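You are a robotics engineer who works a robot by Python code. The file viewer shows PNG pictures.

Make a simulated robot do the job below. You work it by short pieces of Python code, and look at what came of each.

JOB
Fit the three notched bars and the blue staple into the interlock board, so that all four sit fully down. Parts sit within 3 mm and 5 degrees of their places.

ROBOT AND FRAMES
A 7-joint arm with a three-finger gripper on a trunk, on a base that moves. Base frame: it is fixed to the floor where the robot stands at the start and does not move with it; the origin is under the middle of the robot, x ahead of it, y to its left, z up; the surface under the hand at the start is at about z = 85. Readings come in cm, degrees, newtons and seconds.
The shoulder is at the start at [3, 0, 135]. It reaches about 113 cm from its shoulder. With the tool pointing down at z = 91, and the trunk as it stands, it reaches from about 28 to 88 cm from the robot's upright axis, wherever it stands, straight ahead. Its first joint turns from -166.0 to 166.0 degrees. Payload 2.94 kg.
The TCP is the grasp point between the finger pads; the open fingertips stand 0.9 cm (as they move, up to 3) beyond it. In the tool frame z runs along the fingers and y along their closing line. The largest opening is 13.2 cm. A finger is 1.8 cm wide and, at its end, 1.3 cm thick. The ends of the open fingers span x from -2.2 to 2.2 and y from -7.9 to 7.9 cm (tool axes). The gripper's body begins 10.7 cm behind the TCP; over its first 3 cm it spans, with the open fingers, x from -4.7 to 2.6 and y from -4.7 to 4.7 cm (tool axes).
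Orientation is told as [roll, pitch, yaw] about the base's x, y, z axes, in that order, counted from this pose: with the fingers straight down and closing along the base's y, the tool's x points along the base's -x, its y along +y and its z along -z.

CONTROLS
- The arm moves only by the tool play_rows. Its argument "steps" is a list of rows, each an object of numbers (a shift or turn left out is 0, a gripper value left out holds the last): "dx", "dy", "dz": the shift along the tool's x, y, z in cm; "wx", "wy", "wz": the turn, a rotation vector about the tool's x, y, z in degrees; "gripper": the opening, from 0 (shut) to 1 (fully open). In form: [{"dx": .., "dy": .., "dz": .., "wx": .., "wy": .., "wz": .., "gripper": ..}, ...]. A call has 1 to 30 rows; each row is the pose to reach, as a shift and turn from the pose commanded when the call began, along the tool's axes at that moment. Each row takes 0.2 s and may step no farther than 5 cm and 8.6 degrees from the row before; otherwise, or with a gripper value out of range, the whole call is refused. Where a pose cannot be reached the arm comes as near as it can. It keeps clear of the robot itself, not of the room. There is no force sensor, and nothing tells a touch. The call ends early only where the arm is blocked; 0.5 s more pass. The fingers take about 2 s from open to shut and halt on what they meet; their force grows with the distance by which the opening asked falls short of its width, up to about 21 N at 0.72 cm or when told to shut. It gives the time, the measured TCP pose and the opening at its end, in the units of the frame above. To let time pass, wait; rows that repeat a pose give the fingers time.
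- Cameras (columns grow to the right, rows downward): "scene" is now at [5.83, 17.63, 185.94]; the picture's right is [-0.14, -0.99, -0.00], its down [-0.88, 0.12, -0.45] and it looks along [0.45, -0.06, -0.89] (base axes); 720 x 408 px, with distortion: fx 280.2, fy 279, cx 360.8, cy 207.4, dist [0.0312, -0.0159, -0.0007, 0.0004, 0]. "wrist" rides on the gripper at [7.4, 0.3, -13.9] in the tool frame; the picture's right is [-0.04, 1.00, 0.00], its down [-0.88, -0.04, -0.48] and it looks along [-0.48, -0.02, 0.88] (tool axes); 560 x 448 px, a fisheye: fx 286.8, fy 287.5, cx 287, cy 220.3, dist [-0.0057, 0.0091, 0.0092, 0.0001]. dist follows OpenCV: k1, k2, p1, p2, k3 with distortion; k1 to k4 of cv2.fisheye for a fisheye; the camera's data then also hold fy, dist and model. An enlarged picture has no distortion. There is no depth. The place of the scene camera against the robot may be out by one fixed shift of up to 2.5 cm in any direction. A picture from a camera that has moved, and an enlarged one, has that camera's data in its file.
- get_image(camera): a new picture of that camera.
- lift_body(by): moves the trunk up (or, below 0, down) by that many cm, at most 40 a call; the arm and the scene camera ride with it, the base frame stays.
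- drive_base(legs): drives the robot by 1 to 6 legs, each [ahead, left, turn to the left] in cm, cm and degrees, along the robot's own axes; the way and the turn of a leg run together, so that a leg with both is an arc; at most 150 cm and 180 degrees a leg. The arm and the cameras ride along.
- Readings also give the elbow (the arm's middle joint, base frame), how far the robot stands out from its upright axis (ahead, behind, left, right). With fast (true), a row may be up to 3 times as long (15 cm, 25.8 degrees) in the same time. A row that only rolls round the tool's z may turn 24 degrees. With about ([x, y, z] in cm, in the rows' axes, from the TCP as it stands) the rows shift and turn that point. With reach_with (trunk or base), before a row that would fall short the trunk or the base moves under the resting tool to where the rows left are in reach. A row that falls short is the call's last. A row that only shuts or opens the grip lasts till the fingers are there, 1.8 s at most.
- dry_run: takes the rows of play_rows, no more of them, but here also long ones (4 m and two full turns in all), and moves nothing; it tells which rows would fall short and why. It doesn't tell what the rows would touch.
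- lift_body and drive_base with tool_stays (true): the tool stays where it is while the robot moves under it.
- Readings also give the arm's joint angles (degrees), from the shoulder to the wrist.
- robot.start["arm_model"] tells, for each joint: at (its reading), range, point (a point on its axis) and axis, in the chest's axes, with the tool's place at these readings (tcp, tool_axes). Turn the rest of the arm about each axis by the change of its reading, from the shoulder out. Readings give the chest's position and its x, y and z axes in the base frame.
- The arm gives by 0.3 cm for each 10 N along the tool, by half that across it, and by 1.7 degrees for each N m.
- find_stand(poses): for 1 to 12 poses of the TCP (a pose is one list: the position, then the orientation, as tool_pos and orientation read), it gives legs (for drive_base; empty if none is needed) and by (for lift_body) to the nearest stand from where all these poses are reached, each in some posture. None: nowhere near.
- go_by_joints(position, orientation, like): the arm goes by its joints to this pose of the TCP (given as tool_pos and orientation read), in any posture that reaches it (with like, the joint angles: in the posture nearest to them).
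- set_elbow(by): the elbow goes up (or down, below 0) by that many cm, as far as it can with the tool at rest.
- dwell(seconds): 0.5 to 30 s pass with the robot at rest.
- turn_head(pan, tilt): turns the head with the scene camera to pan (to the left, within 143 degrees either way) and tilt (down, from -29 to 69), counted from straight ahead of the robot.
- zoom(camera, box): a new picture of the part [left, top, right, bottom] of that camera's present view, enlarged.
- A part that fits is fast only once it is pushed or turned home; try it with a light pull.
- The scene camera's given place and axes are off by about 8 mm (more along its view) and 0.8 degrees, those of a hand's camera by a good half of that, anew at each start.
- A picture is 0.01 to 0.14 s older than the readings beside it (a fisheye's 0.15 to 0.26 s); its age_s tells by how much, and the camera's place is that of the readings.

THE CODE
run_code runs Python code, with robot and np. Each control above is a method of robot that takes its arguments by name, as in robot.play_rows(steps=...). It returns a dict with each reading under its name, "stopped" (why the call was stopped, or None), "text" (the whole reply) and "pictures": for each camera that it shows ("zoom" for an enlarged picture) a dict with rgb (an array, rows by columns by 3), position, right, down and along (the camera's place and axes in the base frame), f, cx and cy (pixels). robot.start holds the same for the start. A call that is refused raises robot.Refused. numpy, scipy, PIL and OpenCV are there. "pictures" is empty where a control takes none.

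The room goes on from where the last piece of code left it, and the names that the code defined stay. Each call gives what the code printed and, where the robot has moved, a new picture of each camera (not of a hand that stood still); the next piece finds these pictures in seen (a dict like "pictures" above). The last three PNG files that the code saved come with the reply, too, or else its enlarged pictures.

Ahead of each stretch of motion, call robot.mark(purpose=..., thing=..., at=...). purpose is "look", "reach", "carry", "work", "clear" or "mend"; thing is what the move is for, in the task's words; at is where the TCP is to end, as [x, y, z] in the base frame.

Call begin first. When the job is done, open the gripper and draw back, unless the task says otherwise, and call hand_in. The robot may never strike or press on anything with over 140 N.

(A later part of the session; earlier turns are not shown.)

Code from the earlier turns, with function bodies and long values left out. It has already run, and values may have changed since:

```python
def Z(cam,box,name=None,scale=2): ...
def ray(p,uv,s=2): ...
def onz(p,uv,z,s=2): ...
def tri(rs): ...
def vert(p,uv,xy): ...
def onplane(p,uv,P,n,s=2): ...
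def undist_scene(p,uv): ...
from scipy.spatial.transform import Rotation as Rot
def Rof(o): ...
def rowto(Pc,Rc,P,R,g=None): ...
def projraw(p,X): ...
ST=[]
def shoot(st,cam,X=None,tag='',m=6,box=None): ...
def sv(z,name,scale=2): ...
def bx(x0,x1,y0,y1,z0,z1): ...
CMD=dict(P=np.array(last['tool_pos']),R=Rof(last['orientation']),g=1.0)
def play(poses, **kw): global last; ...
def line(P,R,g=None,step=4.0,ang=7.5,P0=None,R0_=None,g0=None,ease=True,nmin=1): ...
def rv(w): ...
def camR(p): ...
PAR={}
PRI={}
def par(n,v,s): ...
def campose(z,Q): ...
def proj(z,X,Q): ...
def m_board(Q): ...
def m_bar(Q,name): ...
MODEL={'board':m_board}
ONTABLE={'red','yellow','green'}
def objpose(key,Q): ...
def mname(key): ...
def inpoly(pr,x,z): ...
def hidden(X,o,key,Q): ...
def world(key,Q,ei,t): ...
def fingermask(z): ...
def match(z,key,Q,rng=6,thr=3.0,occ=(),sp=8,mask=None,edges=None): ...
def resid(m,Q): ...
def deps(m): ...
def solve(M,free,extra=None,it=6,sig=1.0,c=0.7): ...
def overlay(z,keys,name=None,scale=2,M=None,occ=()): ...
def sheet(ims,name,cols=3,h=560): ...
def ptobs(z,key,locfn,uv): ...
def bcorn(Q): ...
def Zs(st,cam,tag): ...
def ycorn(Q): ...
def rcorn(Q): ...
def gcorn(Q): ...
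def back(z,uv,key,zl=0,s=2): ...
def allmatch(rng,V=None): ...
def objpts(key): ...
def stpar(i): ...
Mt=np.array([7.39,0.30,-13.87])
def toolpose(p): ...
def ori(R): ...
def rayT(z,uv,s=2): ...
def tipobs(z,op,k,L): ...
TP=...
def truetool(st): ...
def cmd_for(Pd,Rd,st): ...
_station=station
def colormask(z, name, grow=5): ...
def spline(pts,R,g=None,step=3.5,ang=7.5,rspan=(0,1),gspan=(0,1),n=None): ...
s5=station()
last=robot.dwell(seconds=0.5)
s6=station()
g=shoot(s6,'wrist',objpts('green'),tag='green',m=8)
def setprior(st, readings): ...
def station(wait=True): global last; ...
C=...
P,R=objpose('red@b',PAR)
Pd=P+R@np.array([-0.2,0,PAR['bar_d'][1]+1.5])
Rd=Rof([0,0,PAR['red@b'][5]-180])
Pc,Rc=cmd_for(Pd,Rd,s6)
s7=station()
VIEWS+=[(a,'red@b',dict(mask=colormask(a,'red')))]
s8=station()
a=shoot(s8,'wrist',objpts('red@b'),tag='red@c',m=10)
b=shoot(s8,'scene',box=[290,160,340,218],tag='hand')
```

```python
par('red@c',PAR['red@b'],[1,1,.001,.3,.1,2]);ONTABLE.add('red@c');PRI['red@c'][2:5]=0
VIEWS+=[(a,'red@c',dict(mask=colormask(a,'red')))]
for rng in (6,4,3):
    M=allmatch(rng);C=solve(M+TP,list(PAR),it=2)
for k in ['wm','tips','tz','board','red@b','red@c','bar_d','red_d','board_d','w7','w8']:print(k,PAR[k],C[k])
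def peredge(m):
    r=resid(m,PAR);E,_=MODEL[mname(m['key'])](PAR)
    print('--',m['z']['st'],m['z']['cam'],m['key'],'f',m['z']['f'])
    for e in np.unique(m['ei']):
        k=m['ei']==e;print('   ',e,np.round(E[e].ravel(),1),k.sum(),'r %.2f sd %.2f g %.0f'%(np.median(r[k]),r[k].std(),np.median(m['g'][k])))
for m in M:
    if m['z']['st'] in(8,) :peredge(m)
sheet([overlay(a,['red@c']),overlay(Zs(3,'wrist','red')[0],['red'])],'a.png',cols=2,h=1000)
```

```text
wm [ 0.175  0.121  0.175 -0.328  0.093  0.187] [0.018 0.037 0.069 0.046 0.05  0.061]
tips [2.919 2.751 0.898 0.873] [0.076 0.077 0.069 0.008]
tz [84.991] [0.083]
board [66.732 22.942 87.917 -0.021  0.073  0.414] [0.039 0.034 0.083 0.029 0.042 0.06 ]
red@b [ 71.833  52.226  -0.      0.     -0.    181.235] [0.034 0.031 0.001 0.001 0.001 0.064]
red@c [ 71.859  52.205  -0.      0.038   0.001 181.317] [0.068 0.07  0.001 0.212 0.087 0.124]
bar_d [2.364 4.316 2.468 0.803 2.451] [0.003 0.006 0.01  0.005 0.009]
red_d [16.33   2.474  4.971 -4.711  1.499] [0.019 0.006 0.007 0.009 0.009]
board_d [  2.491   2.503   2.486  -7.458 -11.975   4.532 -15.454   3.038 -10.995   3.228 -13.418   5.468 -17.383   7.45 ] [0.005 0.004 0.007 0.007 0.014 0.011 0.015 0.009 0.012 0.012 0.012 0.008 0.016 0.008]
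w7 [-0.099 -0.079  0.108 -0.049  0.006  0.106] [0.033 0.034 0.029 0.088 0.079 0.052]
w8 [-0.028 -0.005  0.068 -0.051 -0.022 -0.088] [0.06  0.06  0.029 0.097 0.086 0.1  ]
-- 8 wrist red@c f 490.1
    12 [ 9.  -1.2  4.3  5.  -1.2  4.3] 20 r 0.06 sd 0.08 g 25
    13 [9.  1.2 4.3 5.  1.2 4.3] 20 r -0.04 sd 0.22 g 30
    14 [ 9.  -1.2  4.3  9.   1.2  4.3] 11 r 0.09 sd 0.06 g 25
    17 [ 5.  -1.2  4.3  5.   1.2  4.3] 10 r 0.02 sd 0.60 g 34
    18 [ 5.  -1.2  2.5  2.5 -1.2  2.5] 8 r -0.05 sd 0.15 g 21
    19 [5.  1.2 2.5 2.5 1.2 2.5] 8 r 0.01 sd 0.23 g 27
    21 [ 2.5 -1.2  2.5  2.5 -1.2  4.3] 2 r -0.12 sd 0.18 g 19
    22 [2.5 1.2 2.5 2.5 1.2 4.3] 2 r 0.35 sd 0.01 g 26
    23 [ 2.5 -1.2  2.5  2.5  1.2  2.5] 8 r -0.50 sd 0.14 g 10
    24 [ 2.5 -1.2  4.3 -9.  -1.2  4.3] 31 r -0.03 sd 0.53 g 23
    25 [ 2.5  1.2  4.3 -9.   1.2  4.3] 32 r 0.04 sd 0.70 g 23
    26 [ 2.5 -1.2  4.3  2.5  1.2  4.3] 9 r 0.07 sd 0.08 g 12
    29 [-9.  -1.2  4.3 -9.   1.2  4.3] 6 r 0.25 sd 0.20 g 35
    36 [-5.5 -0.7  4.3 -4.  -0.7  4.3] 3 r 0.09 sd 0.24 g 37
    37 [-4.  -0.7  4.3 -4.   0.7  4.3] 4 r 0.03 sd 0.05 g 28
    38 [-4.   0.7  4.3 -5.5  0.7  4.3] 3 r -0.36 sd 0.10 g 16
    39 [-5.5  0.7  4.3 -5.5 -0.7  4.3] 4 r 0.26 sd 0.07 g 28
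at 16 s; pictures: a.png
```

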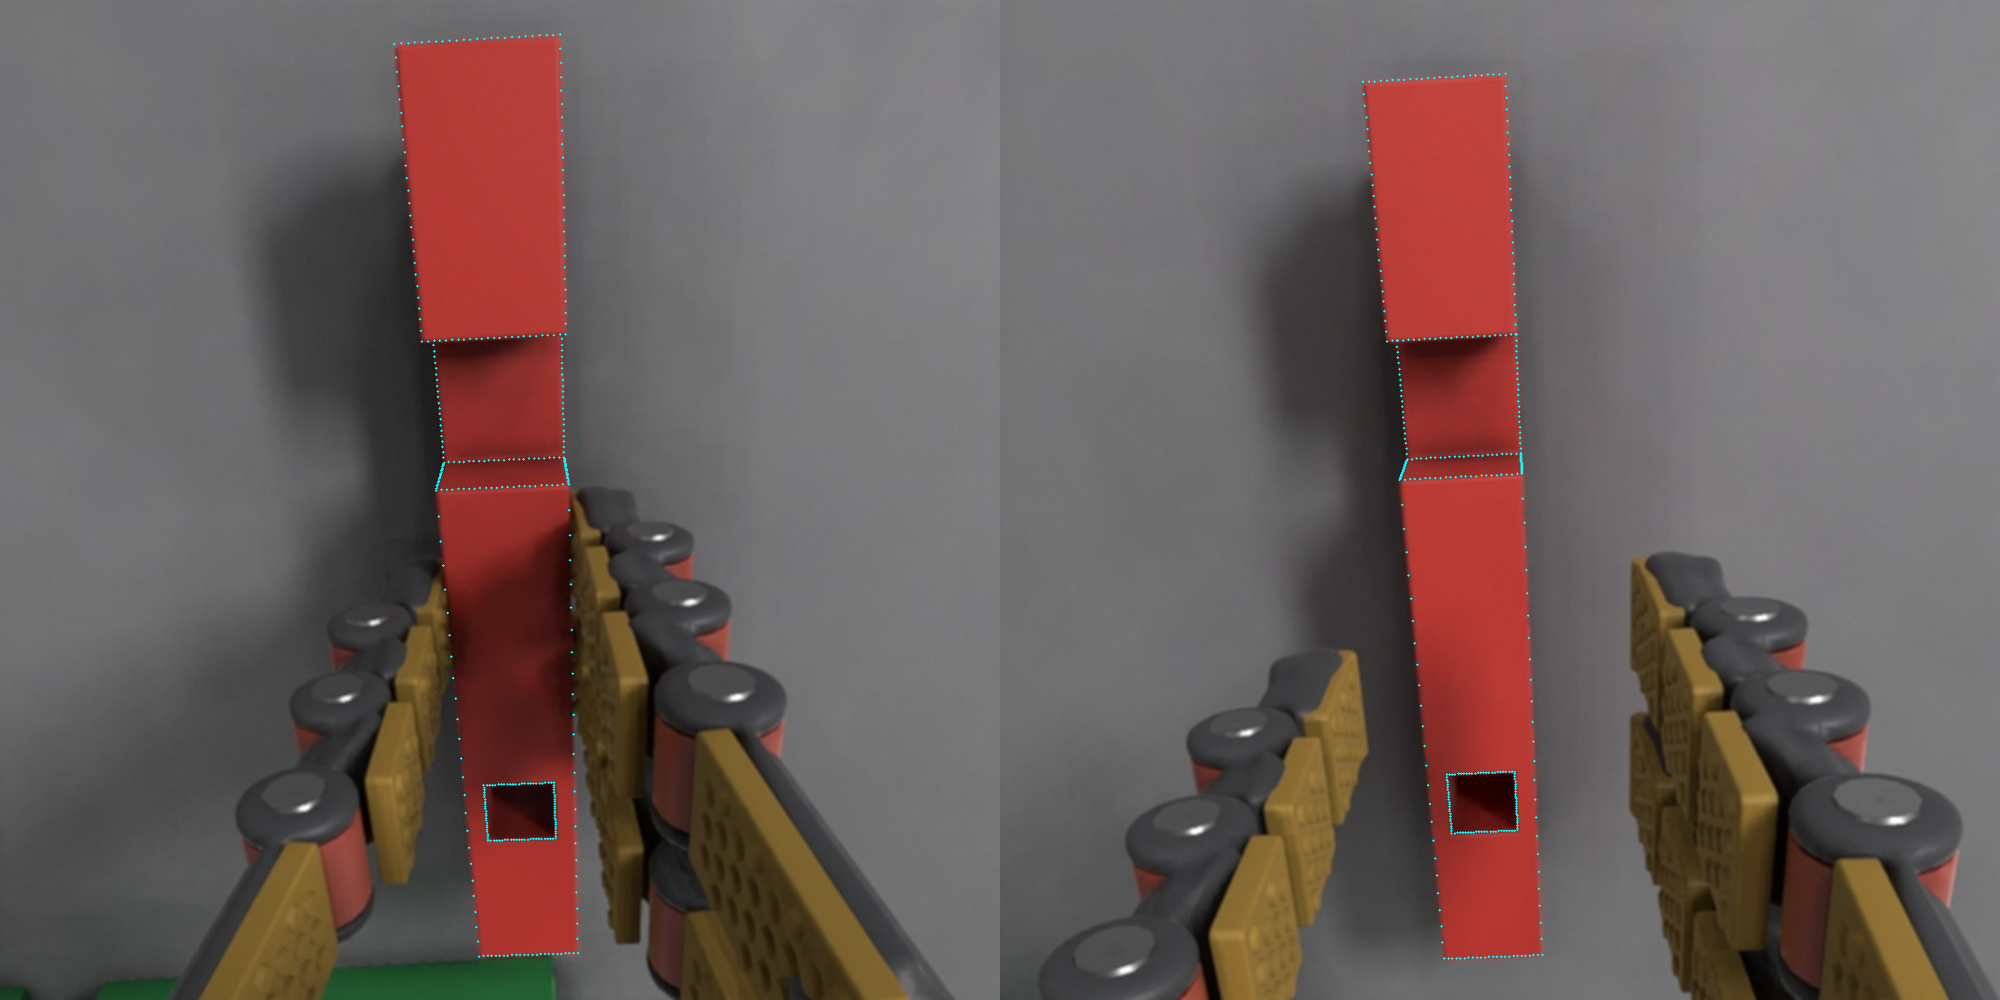

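```python
def inhand(st,key):
    Pt,Rt=truetool(st);P,R=objpose(key,PAR);return Rt.T@(P-Pt),Rt.T@R
def goal(name,h):
    # pose of the bar with its bottom h above the board's top
    d=PAR['board_d'];Pb,Rb=objpose('board',PAR)
    loc,yaw={'red':([0,(d[4]+d[5])/2],90),'green':([d[3],(d[6]+d[7])/2],90),'yellow':([(d[8]+d[9])/2,0],0)}[name]
    return Pb+Rb@np.array(loc+[h]),Rb@rv([0,0,yaw])
def toolfor(G,ih):
    R=G[1]@ih[1].T;return G[0]-R@ih[0],R
IH=inhand(s8,'red@c');print(IH[0],Rot.from_matrix(IH[1]).as_euler('xyz',degrees=True))
Pd,Rd=toolfor(goal('red',1.0),IH);print(Pd,ori(Rd))
Pc=Pd+[0,-0.05,-0.25];Rc=Rd
tr=spline([CMD['P']+[0,0,8],Pc+[1,6,4],Pc],Rc,step=3.5,rspan=(.12,.9))
rows=[rowto(CMD['P'],CMD['R'],*t) for t in tr];print(len(rows),robot.dry_run(steps=rows)['text'])
robot.mark(purpose='carry',thing='red notched bar',at=[float(x) for x in toolfor(goal('red',-2.46),IH)[0]])
play(tr)
s9=station()
def newheld(st,key,ih):
    Pt,Rt=truetool(st);par(key,np.r_[Pt+Rt@ih[0],Rot.from_matrix(Rt@ih[1]).as_euler('xyz',degrees=True)],[.3,.3,.3,.7,1,1])
newheld(s9,'red@9',IH)
a=shoot(s9,'wrist',np.vstack([objpts('red@9'),objpts('board')]),tag='board',m=6);overlay(a,['red@9','board'],'a.png')
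b=shoot(s9,'scene',objpts('board'),tag='board',m=8);overlay(b,['red@9','board'],'b.png')
```

```text
[ 0.24  -0.003  5.807] [179.868  -0.085  -0.022]
[66.786 18.974 94.725] [ -0.205   0.064 -89.608]
17 every row is in reach
t 20.2 pos [66.64, 19.02, 94.68] ori [-0.4, 0.0, -89.8] open 2.39 stopped None | cmd [66.786 18.924 94.475] j [2.4, 34.4, 34.5, 86.0, 0.2, 25.2, 87.3] chest [7.78, 21.28, 134.86]
station 9 [66.668 18.989 94.703] [ -0.391   0.044 -89.83 ] open 2.39 t 20.7
at 21 s; pictures: scene, wrist, a.png, b.png
```

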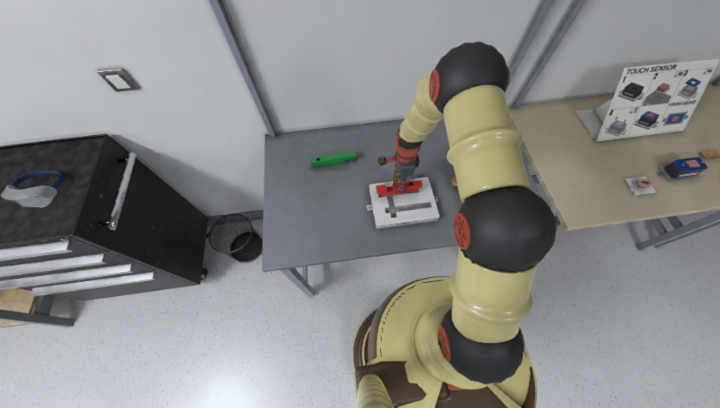

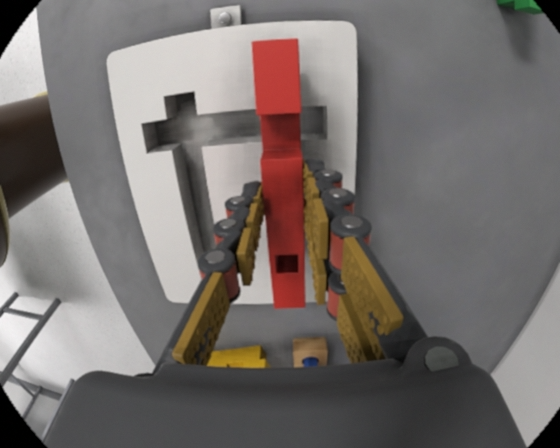

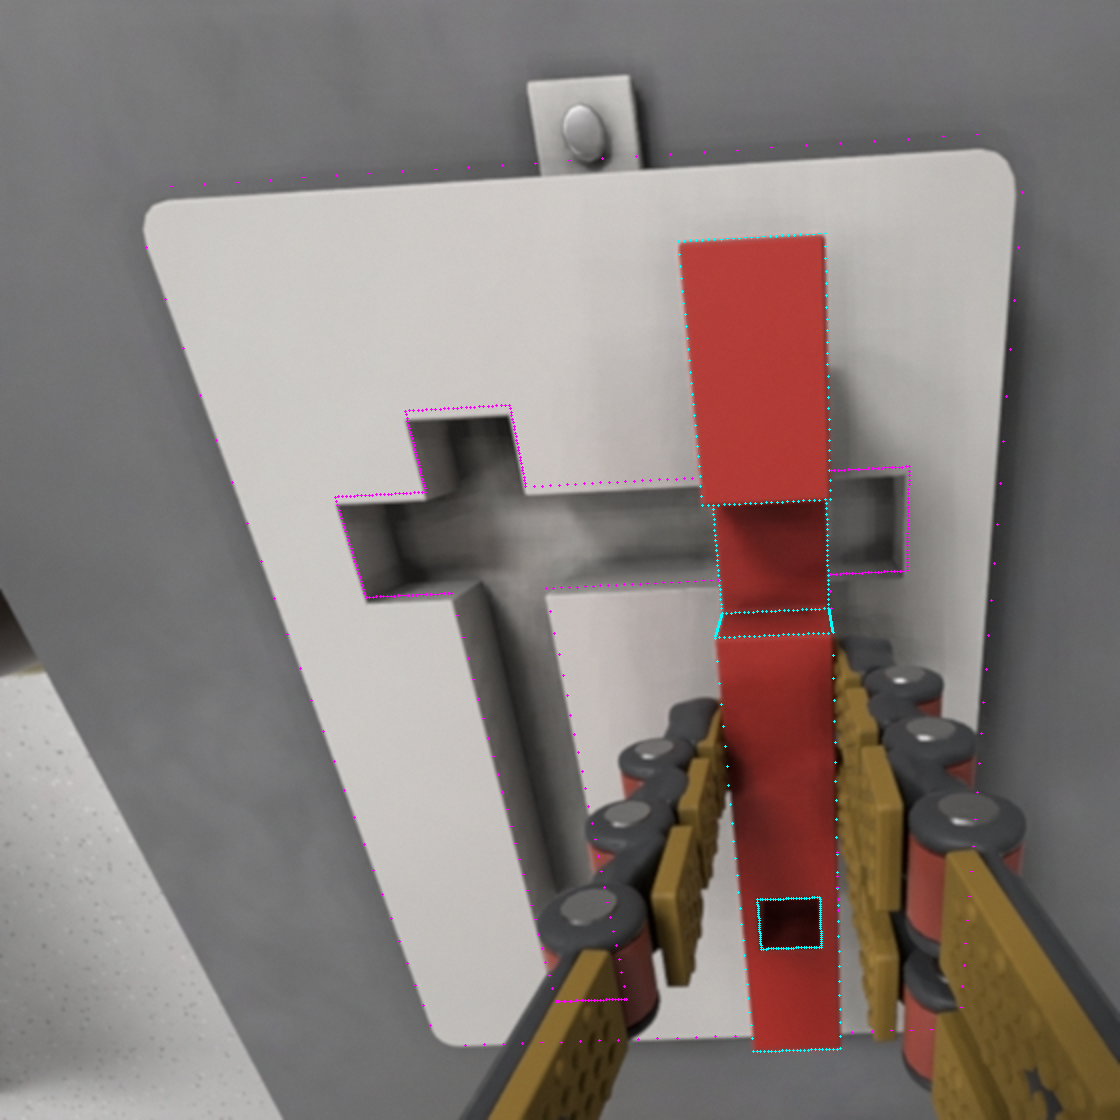

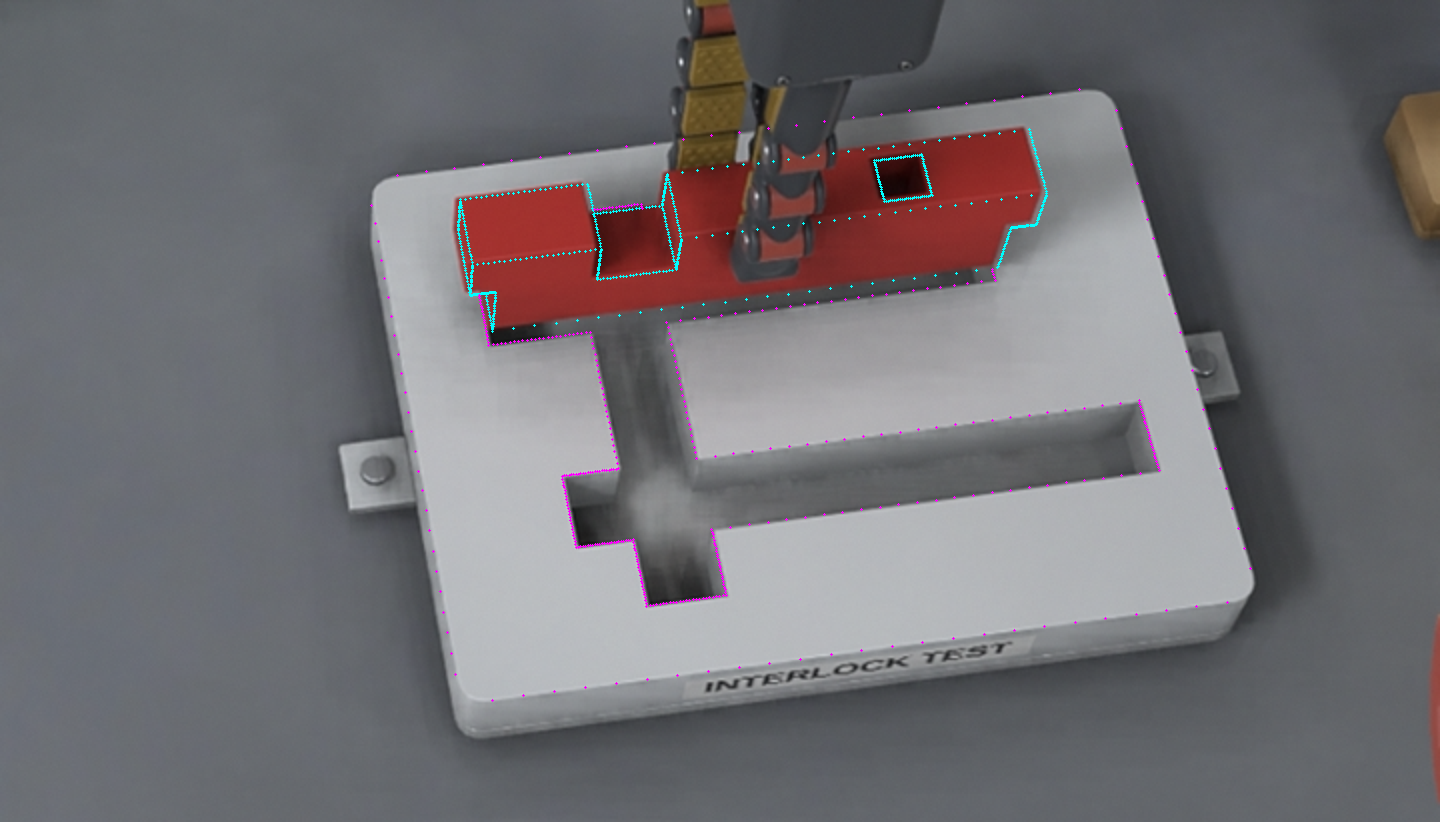

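```python
def handhid(X,o,st):
    Pt,Rt=truetool(st);h=st['opening']/2
    Xl=(X-Pt)@Rt;ol=(o-Pt)@Rt;d=ol-Xl;L=np.linalg.norm(d,axis=1);d/=L[:,None]
    bxs=[(-1.1,1.1,-h-2.3,-h+.03,-4.2,3.05),(-2.4,2.4,h-.03,h+2.3,-4.2,3.05),(-1.1,1.1,-max(4.6,h+2.3),-min(h,3),-11,-3.5),(-2.4,2.4,min(h,3),max(4.6,h+2.3),-11,-3.5),(-5,2.8,-5,5,-18,-10.5)]
    if np.linalg.norm(ol)>30: bxs+=[(2,9.5,-2,2.5,-19,-12.5),(-5,5,-5,5,-40,-18)]
    out=np.zeros(len(X),bool)
    for b in bxs:
        lo=np.array(b[0::2]);hi=np.array(b[1::2]);t1=(lo-Xl)/d;t2=(hi-Xl)/d
        tn=np.minimum(t1,t2).max(1);tf=np.maximum(t1,t2).min(1);out|=(tf>np.maximum(tn,0.02))&(tn<L)
    return out
_hidden=hidden
def hidden(X,o,key,Q):
    if isinstance(key,tuple): return handhid(X,o,ST[key[1]])
    return _hidden(X,o,key,Q)
def addviews(st,zs,keys):
    V=[]
    for z in zs:
        for k in keys:
            V.append((z,k,dict(occ=tuple(x for x in keys if x!=k and x!='board')+(('hand',st['i']),))))
    return V
def rel(key,name=None,h=0):
    name=name or mname(key);G=goal(name,0);Pb,Rb=objpose('board',PAR);P,R=objpose(key,PAR)
    d=Rb.T@(P-G[0]);w=Rb.T@Rot.from_matrix(R@G[1].T).as_rotvec(degrees=True);L=PAR[name+'_d'][0]/2
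    e=[Rb.T@(P+R@[s*L,0,0]-G[0]-G[1]@[s*L,0,0]) for s in(-1,1)]
    print(key,'bottom centre off',d,'rot',w,'ends',e[0],e[1]);return d,w
zs=[a,b,shoot(s9,'wrist',box=[225,20,365,165]),shoot(s9,'wrist',box=[135,80,275,180]),shoot(s9,'wrist',box=[225,215,345,320]),shoot(s9,'scene',box=[368,174,430,208])]
V9=addviews(s9,zs,['board','red@9'])
for rng in (12,6,3):
    m=allmatch(rng,V9);solve(m,['w9','s9','red@9'],it=3,c=rng/3)
rel('red@9');print(PAR['w9'],PRI['w9'],PAR['s9'])
VIEWS+=V9
for rng in (3,2):
    M=allmatch(rng);C=solve(M+TP,list(PAR),it=2)
for k in ['wm','sm','tips','tz','board','red@9','bar_d','red_d','board_d','w9','s9']:print(k,PAR[k],C[k])
rel('red@9');ih=inhand(s9,'red@9');print(ih[0],Rot.from_matrix(ih[1]).as_euler('xyz',degrees=True))
for m in M:
    if m['z']['st']==9:print(m['z']['cam'],m['key'],len(m['t']),round(float(np.median(abs(resid(m,PAR)))),2))
sheet([overlay(z,['red@9','board']) for z in zs[2:5]],'a.png',cols=3,h=660);overlay(zs[5],['red@9','board'],'b.png')
```

```text
red@9 bottom centre off [-0.044  0.212  1.108] rot [-0.064  0.15  -0.126] ends [-0.062  0.212  1.118] [-0.026  0.212  1.099]
[ 0.023  0.254  0.077 -0.017 -0.088  0.099] [-0.029  0.039 -0.054  0.013  0.019  0.059] [-0.047 -0.01   0.061  0.025 -0.027  0.015]
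wm [ 0.157  0.106  0.151 -0.36   0.131  0.199] [0.016 0.035 0.066 0.042 0.046 0.057]
sm [-0.775  0.532 -1.5   -0.141 -0.942  0.259] [0.11  0.091 0.11  0.059 0.067 0.074]
tips [2.932 2.761 0.901 0.875] [0.074 0.075 0.067 0.008]
tz [84.967] [0.079]
board [66.706 22.887 87.897 -0.025  0.06   0.409] [0.033 0.029 0.079 0.027 0.037 0.057]
red@9 [66.692 19.373 89.     0.2    0.04  90.295] [0.035 0.031 0.079 0.085 0.056 0.061]
bar_d [2.366 4.319 2.471 0.803 2.448] [0.003 0.006 0.009 0.005 0.008]
red_d [16.356  2.479  4.983 -4.719  1.51 ] [0.017 0.005 0.006 0.006 0.005]
board_d [  2.494   2.505   2.492  -7.462 -11.984   4.535 -15.462   3.038 -11.      3.242 -13.42    5.469 -17.392   7.454] [0.005 0.004 0.004 0.007 0.013 0.009 0.015 0.005 0.011 0.007 0.012 0.007 0.015 0.007]
w9 [ 0.012  0.184  0.054  0.    -0.06   0.097] [0.037 0.033 0.024 0.05  0.06  0.043]
s9 [-0.021  0.002  0.061  0.015 -0.013  0.009] [0.065 0.07  0.058 0.058 0.058 0.06 ]
red@9 bottom centre off [-0.04   0.21   1.101] rot [-0.015  0.14  -0.113] ends [-0.057  0.21   1.103] [-0.024  0.21   1.099]
[ 0.24  -0.009  5.812] [179.888  -0.072  -0.086]
wrist board 189 0.2
wrist red@9 135 0.28
scene board 250 0.22
scene red@9 128 0.28
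wrist board 106 0.18
wrist red@9 173 0.21
wrist board 160 0.13
wrist red@9 75 0.11
wrist board 6 0.25
wrist red@9 104 0.22
scene board 192 0.21
scene red@9 216 0.25
at 21 s; pictures: a.png, b.png
```

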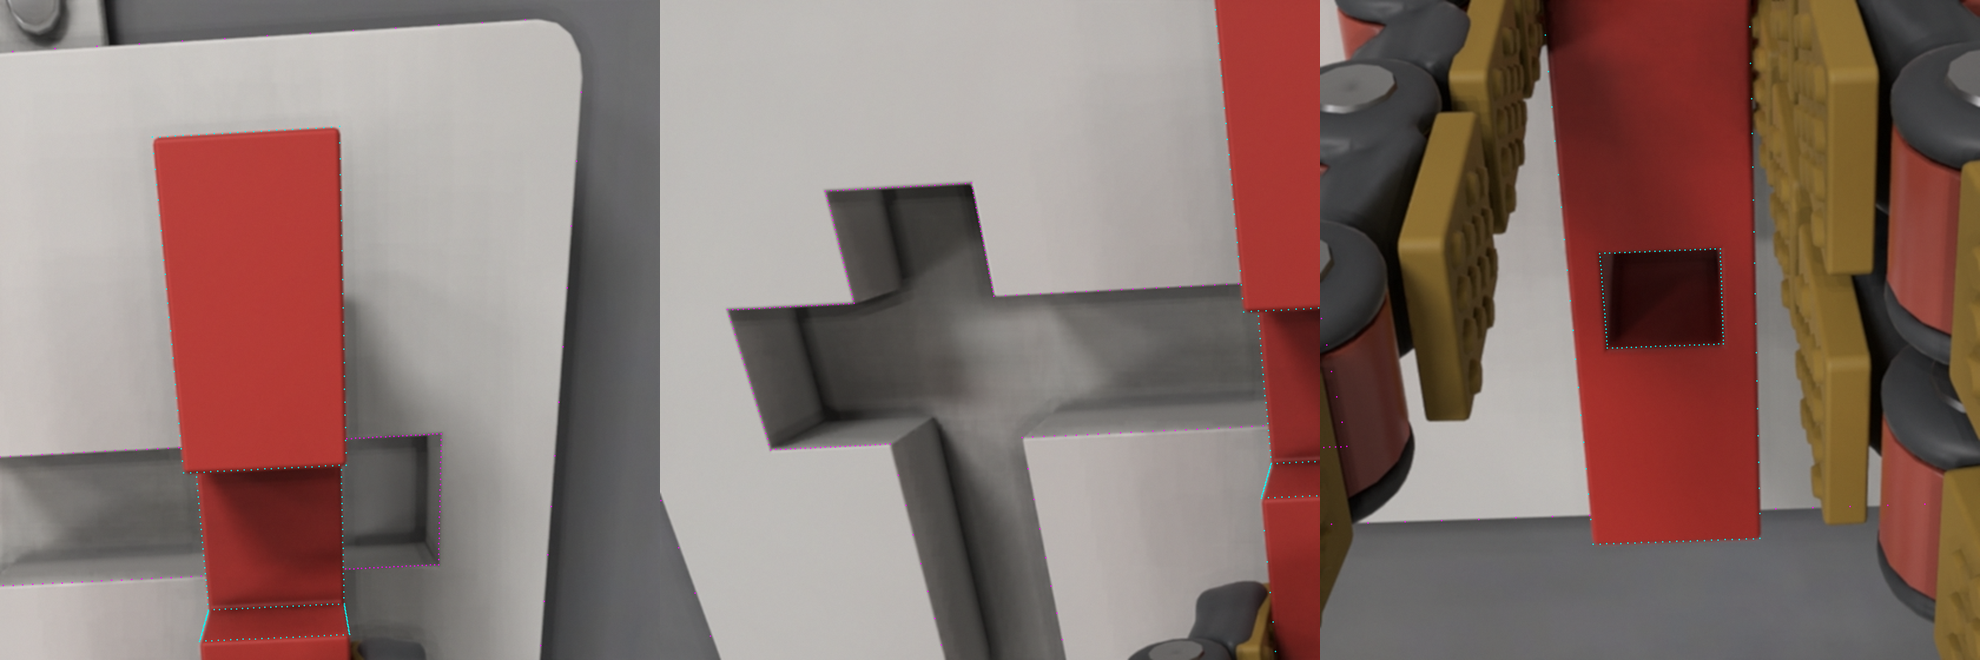

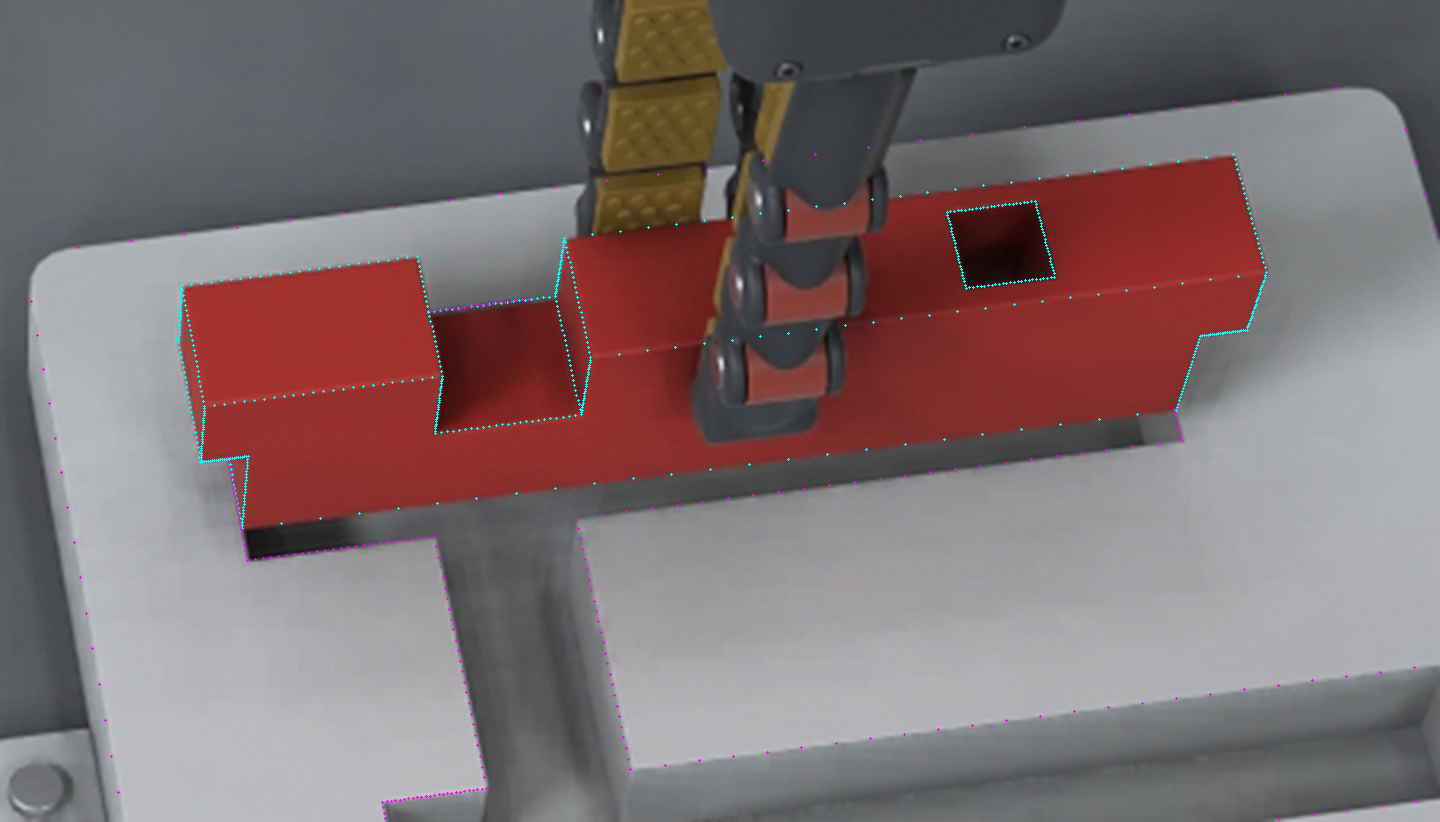

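```python
def servo(st,key,h,rot=1.0,n=2,bias=(0,0,0)):
    ih=inhand(st,key);Pd,Rd=toolfor(goal(mname(key),h),ih);Pc,Rc=cmd_for(Pd+np.array(bias),Rd,st)
    print('shift',Pc-CMD['P'],'turn',Rot.from_matrix(Rc@CMD['R'].T).as_rotvec(degrees=True))
    return Pc,Rc
def measure(name,ih,wboxes,sboxes,others=(),rngs=(10,5,3,2),show=True):
    st=station();key='%s@%d'%(name,st['i']);newheld(st,key,ih)
    zs=[shoot(st,'wrist',box=b) for b in wboxes]+[shoot(st,'scene',box=b) for b in sboxes]
    keys=['board',key]+list(others);V=addviews(st,zs,keys);st['V']=V;st['key']=key;st['zs']=zs;st['keys']=keys
    refit(st,rngs,show);return st,key
def refit(st,rngs,show=True):
    key=st['key']
    for rng in rngs:
        m=allmatch(rng,st['V']);solve(m,['w%d'%st['i'],'s%d'%st['i'],key],it=3,c=max(.7,rng/3))
    print([(x['z']['cam'][0],x['key'],len(x['t']),round(float(np.median(abs(resid(x,PAR)))),2)) for x in m])
    rel(key);ih=inhand(st,key);print('inhand',ih[0],Rot.from_matrix(ih[1]).as_euler('xyz',degrees=True))
    P,R=truetool(st);print('true-cmd',P-st['cP'],ori(R)-ori(st['cR']))
    if show:
        sheet([overlay(z,st['keys']) for z in st['zs'] if z['cam']=='wrist'][:2],'a.png',cols=2,h=800);overlay(st['zs'][-1],st['keys'],'b.png')
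Pc,Rc=servo(s9,'red@9',0.35)
play(line(Pc,Rc,nmin=2))
WB=[[100,10,370,320],[215,20,365,170]];SB=[[364,172,444,232],[368,174,430,210]]
st,key=measure('red',inhand(s9,'red@9'),WB,SB)
```

```text
shift [ 0.027 -0.212 -0.751] turn [ 0.016 -0.139  0.113]
t 21.3 pos [66.6, 18.73, 93.91] ori [-0.1, 0.0, -89.3] open 2.39 stopped None | cmd [66.813 18.712 93.724] j [2.6, 35.0, 34.9, 85.7, 0.0, 24.0, 86.9] chest [7.83, 21.23, 134.86]
station 10 [66.624 18.749 93.962] [ -0.047  -0.076 -89.324] open 2.39 t 21.8
[('w', 'board', 192, 0.12), ('w', 'red@10', 130, 0.21), ('w', 'board', 117, 0.14), ('w', 'red@10', 170, 0.25), ('s', 'board', 257, 0.12), ('s', 'red@10', 128, 0.23), ('s', 'board', 199, 0.16), ('s', 'red@10', 204, 0.21)]
red@10 bottom centre off [-0.062  0.036  0.316] rot [-0.15  -0.266  0.368] ends [-0.01   0.036  0.338] [-0.115  0.036  0.295]
inhand [ 0.239 -0.006  5.818] [179.773  -0.119  -0.053]
true-cmd [-0.132  0.253  0.309] [ 0.044 -0.136  0.219]
at 22 s; pictures: scene, wrist, a.png, b.png
```

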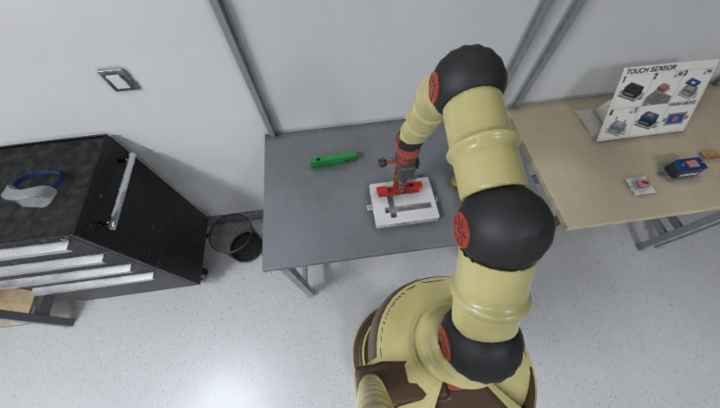

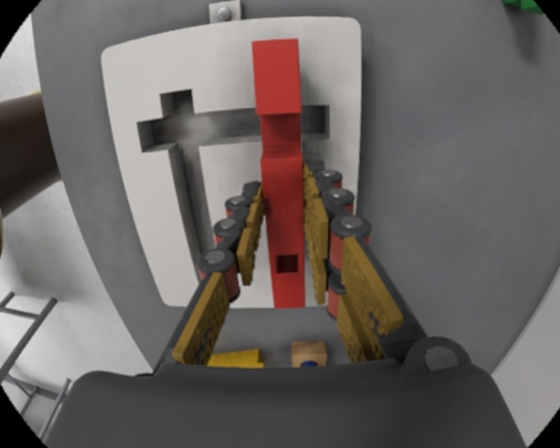

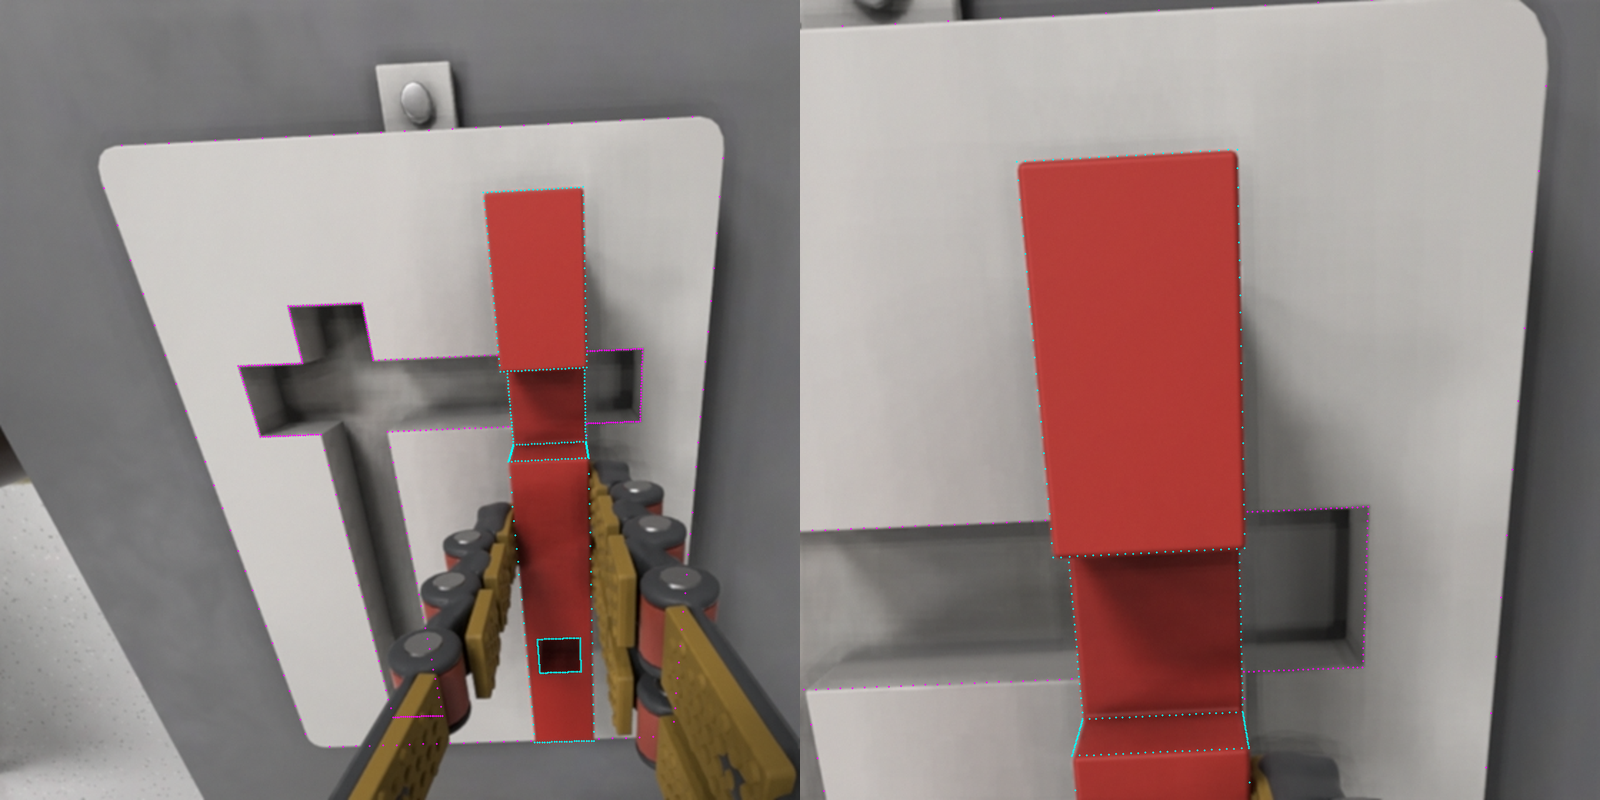

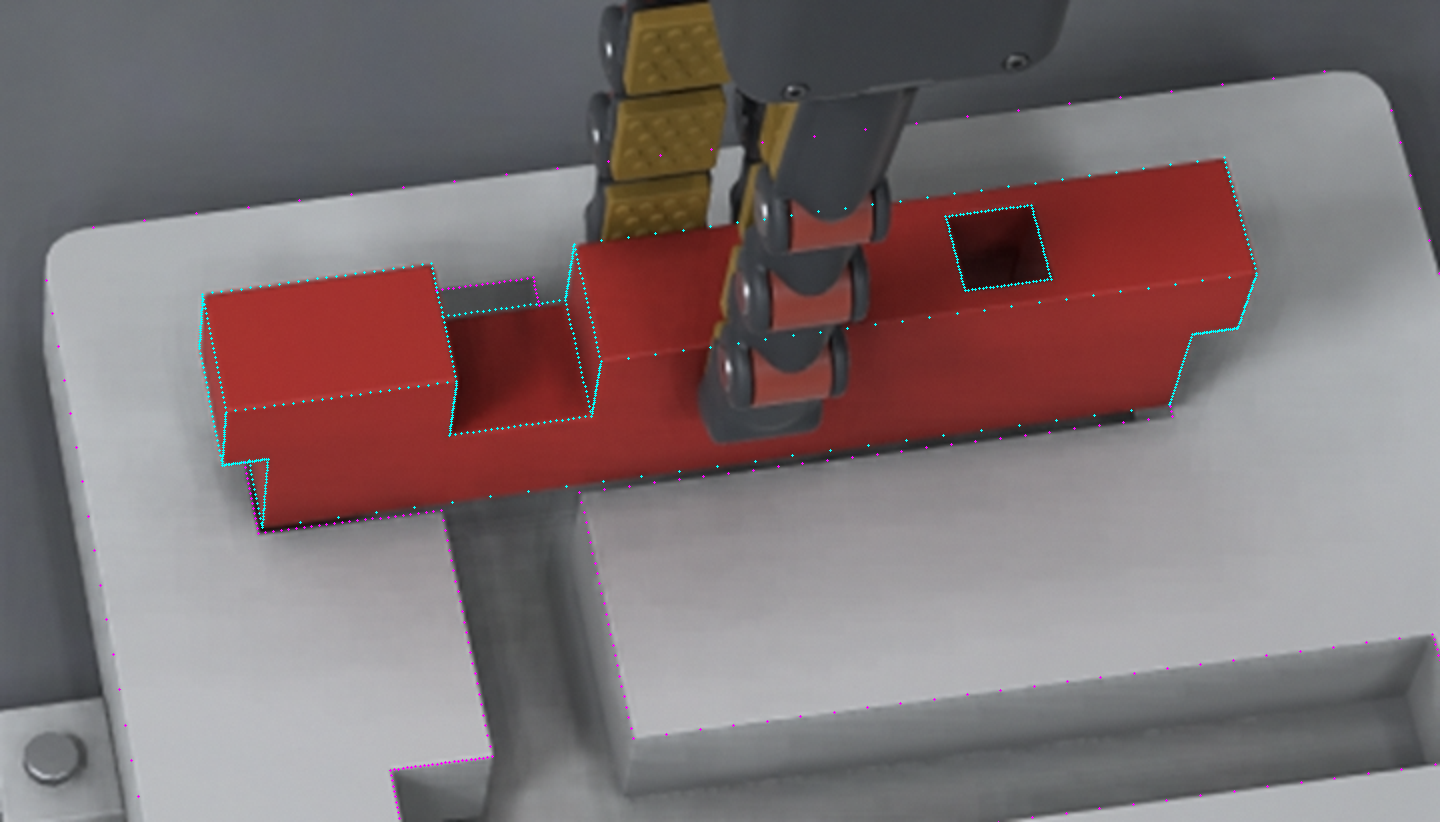

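```python
play(line(CMD['P']+[0.065,-0.03,-0.15],rv([0,0,-0.1])@CMD['R'],nmin=1))
st,key=measure('red',inhand(st,key),WB,SB,show=False)
```

```text
t 22.5 pos [66.69, 18.76, 93.77] ori [-0.1, -0.1, -89.3] open 2.39 stopped None | cmd [66.878 18.682 93.574] j [2.6, 35.3, 34.9, 85.5, 0.0, 24.0, 86.9] chest [7.8, 21.24, 134.86]
station 11 [66.729 18.705 93.754] [ -0.041  -0.124 -89.32 ] open 2.39 t 23.0
[('w', 'board', 196, 0.13), ('w', 'red@11', 130, 0.18), ('w', 'board', 102, 0.13), ('w', 'red@11', 170, 0.27), ('s', 'board', 257, 0.12), ('s', 'red@11', 124, 0.3), ('s', 'board', 199, 0.15), ('s', 'red@11', 209, 0.19)]
red@11 bottom centre off [ 0.046 -0.014  0.089] rot [-0.171 -0.237  0.35 ] ends [ 0.096 -0.014  0.113] [-0.004 -0.015  0.064]
inhand [ 0.239 -0.012  5.831] [179.851  -0.13   -0.052]
true-cmd [-0.087  0.234  0.245] [ 0.093 -0.146  0.3  ]
at 23 s; pictures: scene, wrist, 130_zoom.png, 131_zoom.png, 132_zoom.png
```

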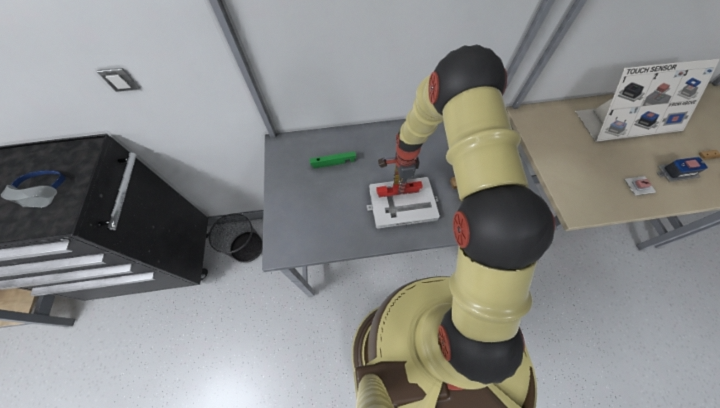

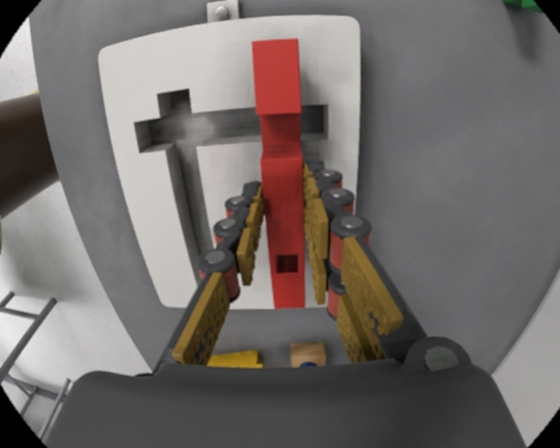

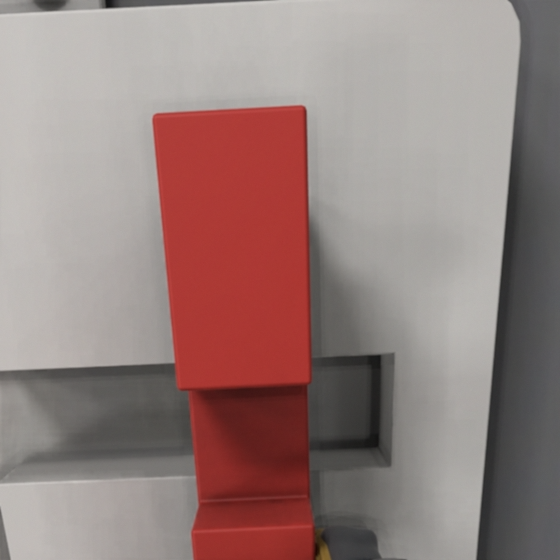

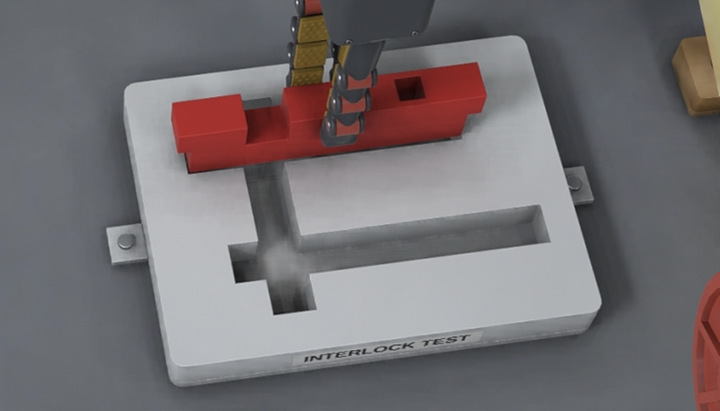

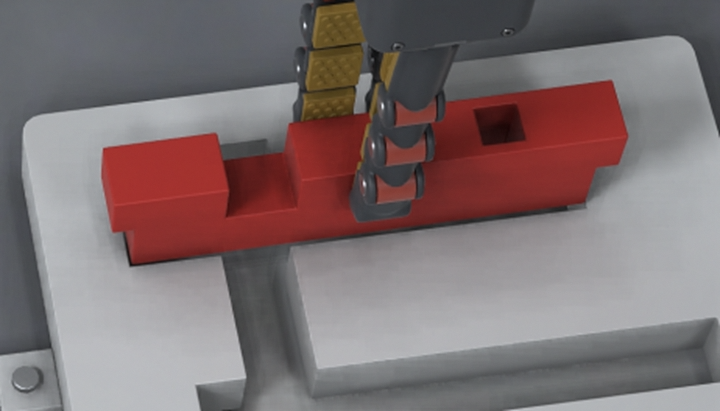

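```python
P0=CMD['P']+[-0.04,0.0,0];R1=rv([0,0,-0.15])@CMD['R']
play([(P0+[0,0,-dz],R1,None) for dz in (0,0.15,0.4,0.75)])
st,key=measure('red',inhand(st,key),WB,SB)
```

```text
t 24.1 pos [66.76, 18.78, 93.11] ori [-0.1, -0.1, -89.8] open 2.39 stopped None | cmd [66.838 18.682 92.824] j [2.6, 36.2, 35.1, 84.9, -0.1, 23.6, 87.4] chest [7.82, 21.23, 134.86]
station 12 [66.745 18.772 93.101] [ -0.12   -0.098 -89.808] open 2.39 t 24.6
[('w', 'board', 197, 0.11), ('w', 'red@12', 131, 0.18), ('w', 'board', 96, 0.14), ('w', 'red@12', 170, 0.26), ('s', 'board', 257, 0.11), ('s', 'red@12', 115, 0.29), ('s', 'board', 199, 0.16), ('s', 'red@12', 200, 0.25)]
red@12 bottom centre off [ 0.039 -0.026 -0.653] rot [-0.244 -0.227 -0.138] ends [ 0.019 -0.026 -0.618] [ 0.059 -0.026 -0.688]
inhand [ 0.239 -0.008  5.834] [179.776  -0.153  -0.056]
true-cmd [-0.053  0.228  0.256] [ 0.009 -0.196 -0.042]
at 25 s; pictures: scene, wrist, a.png, b.png
```

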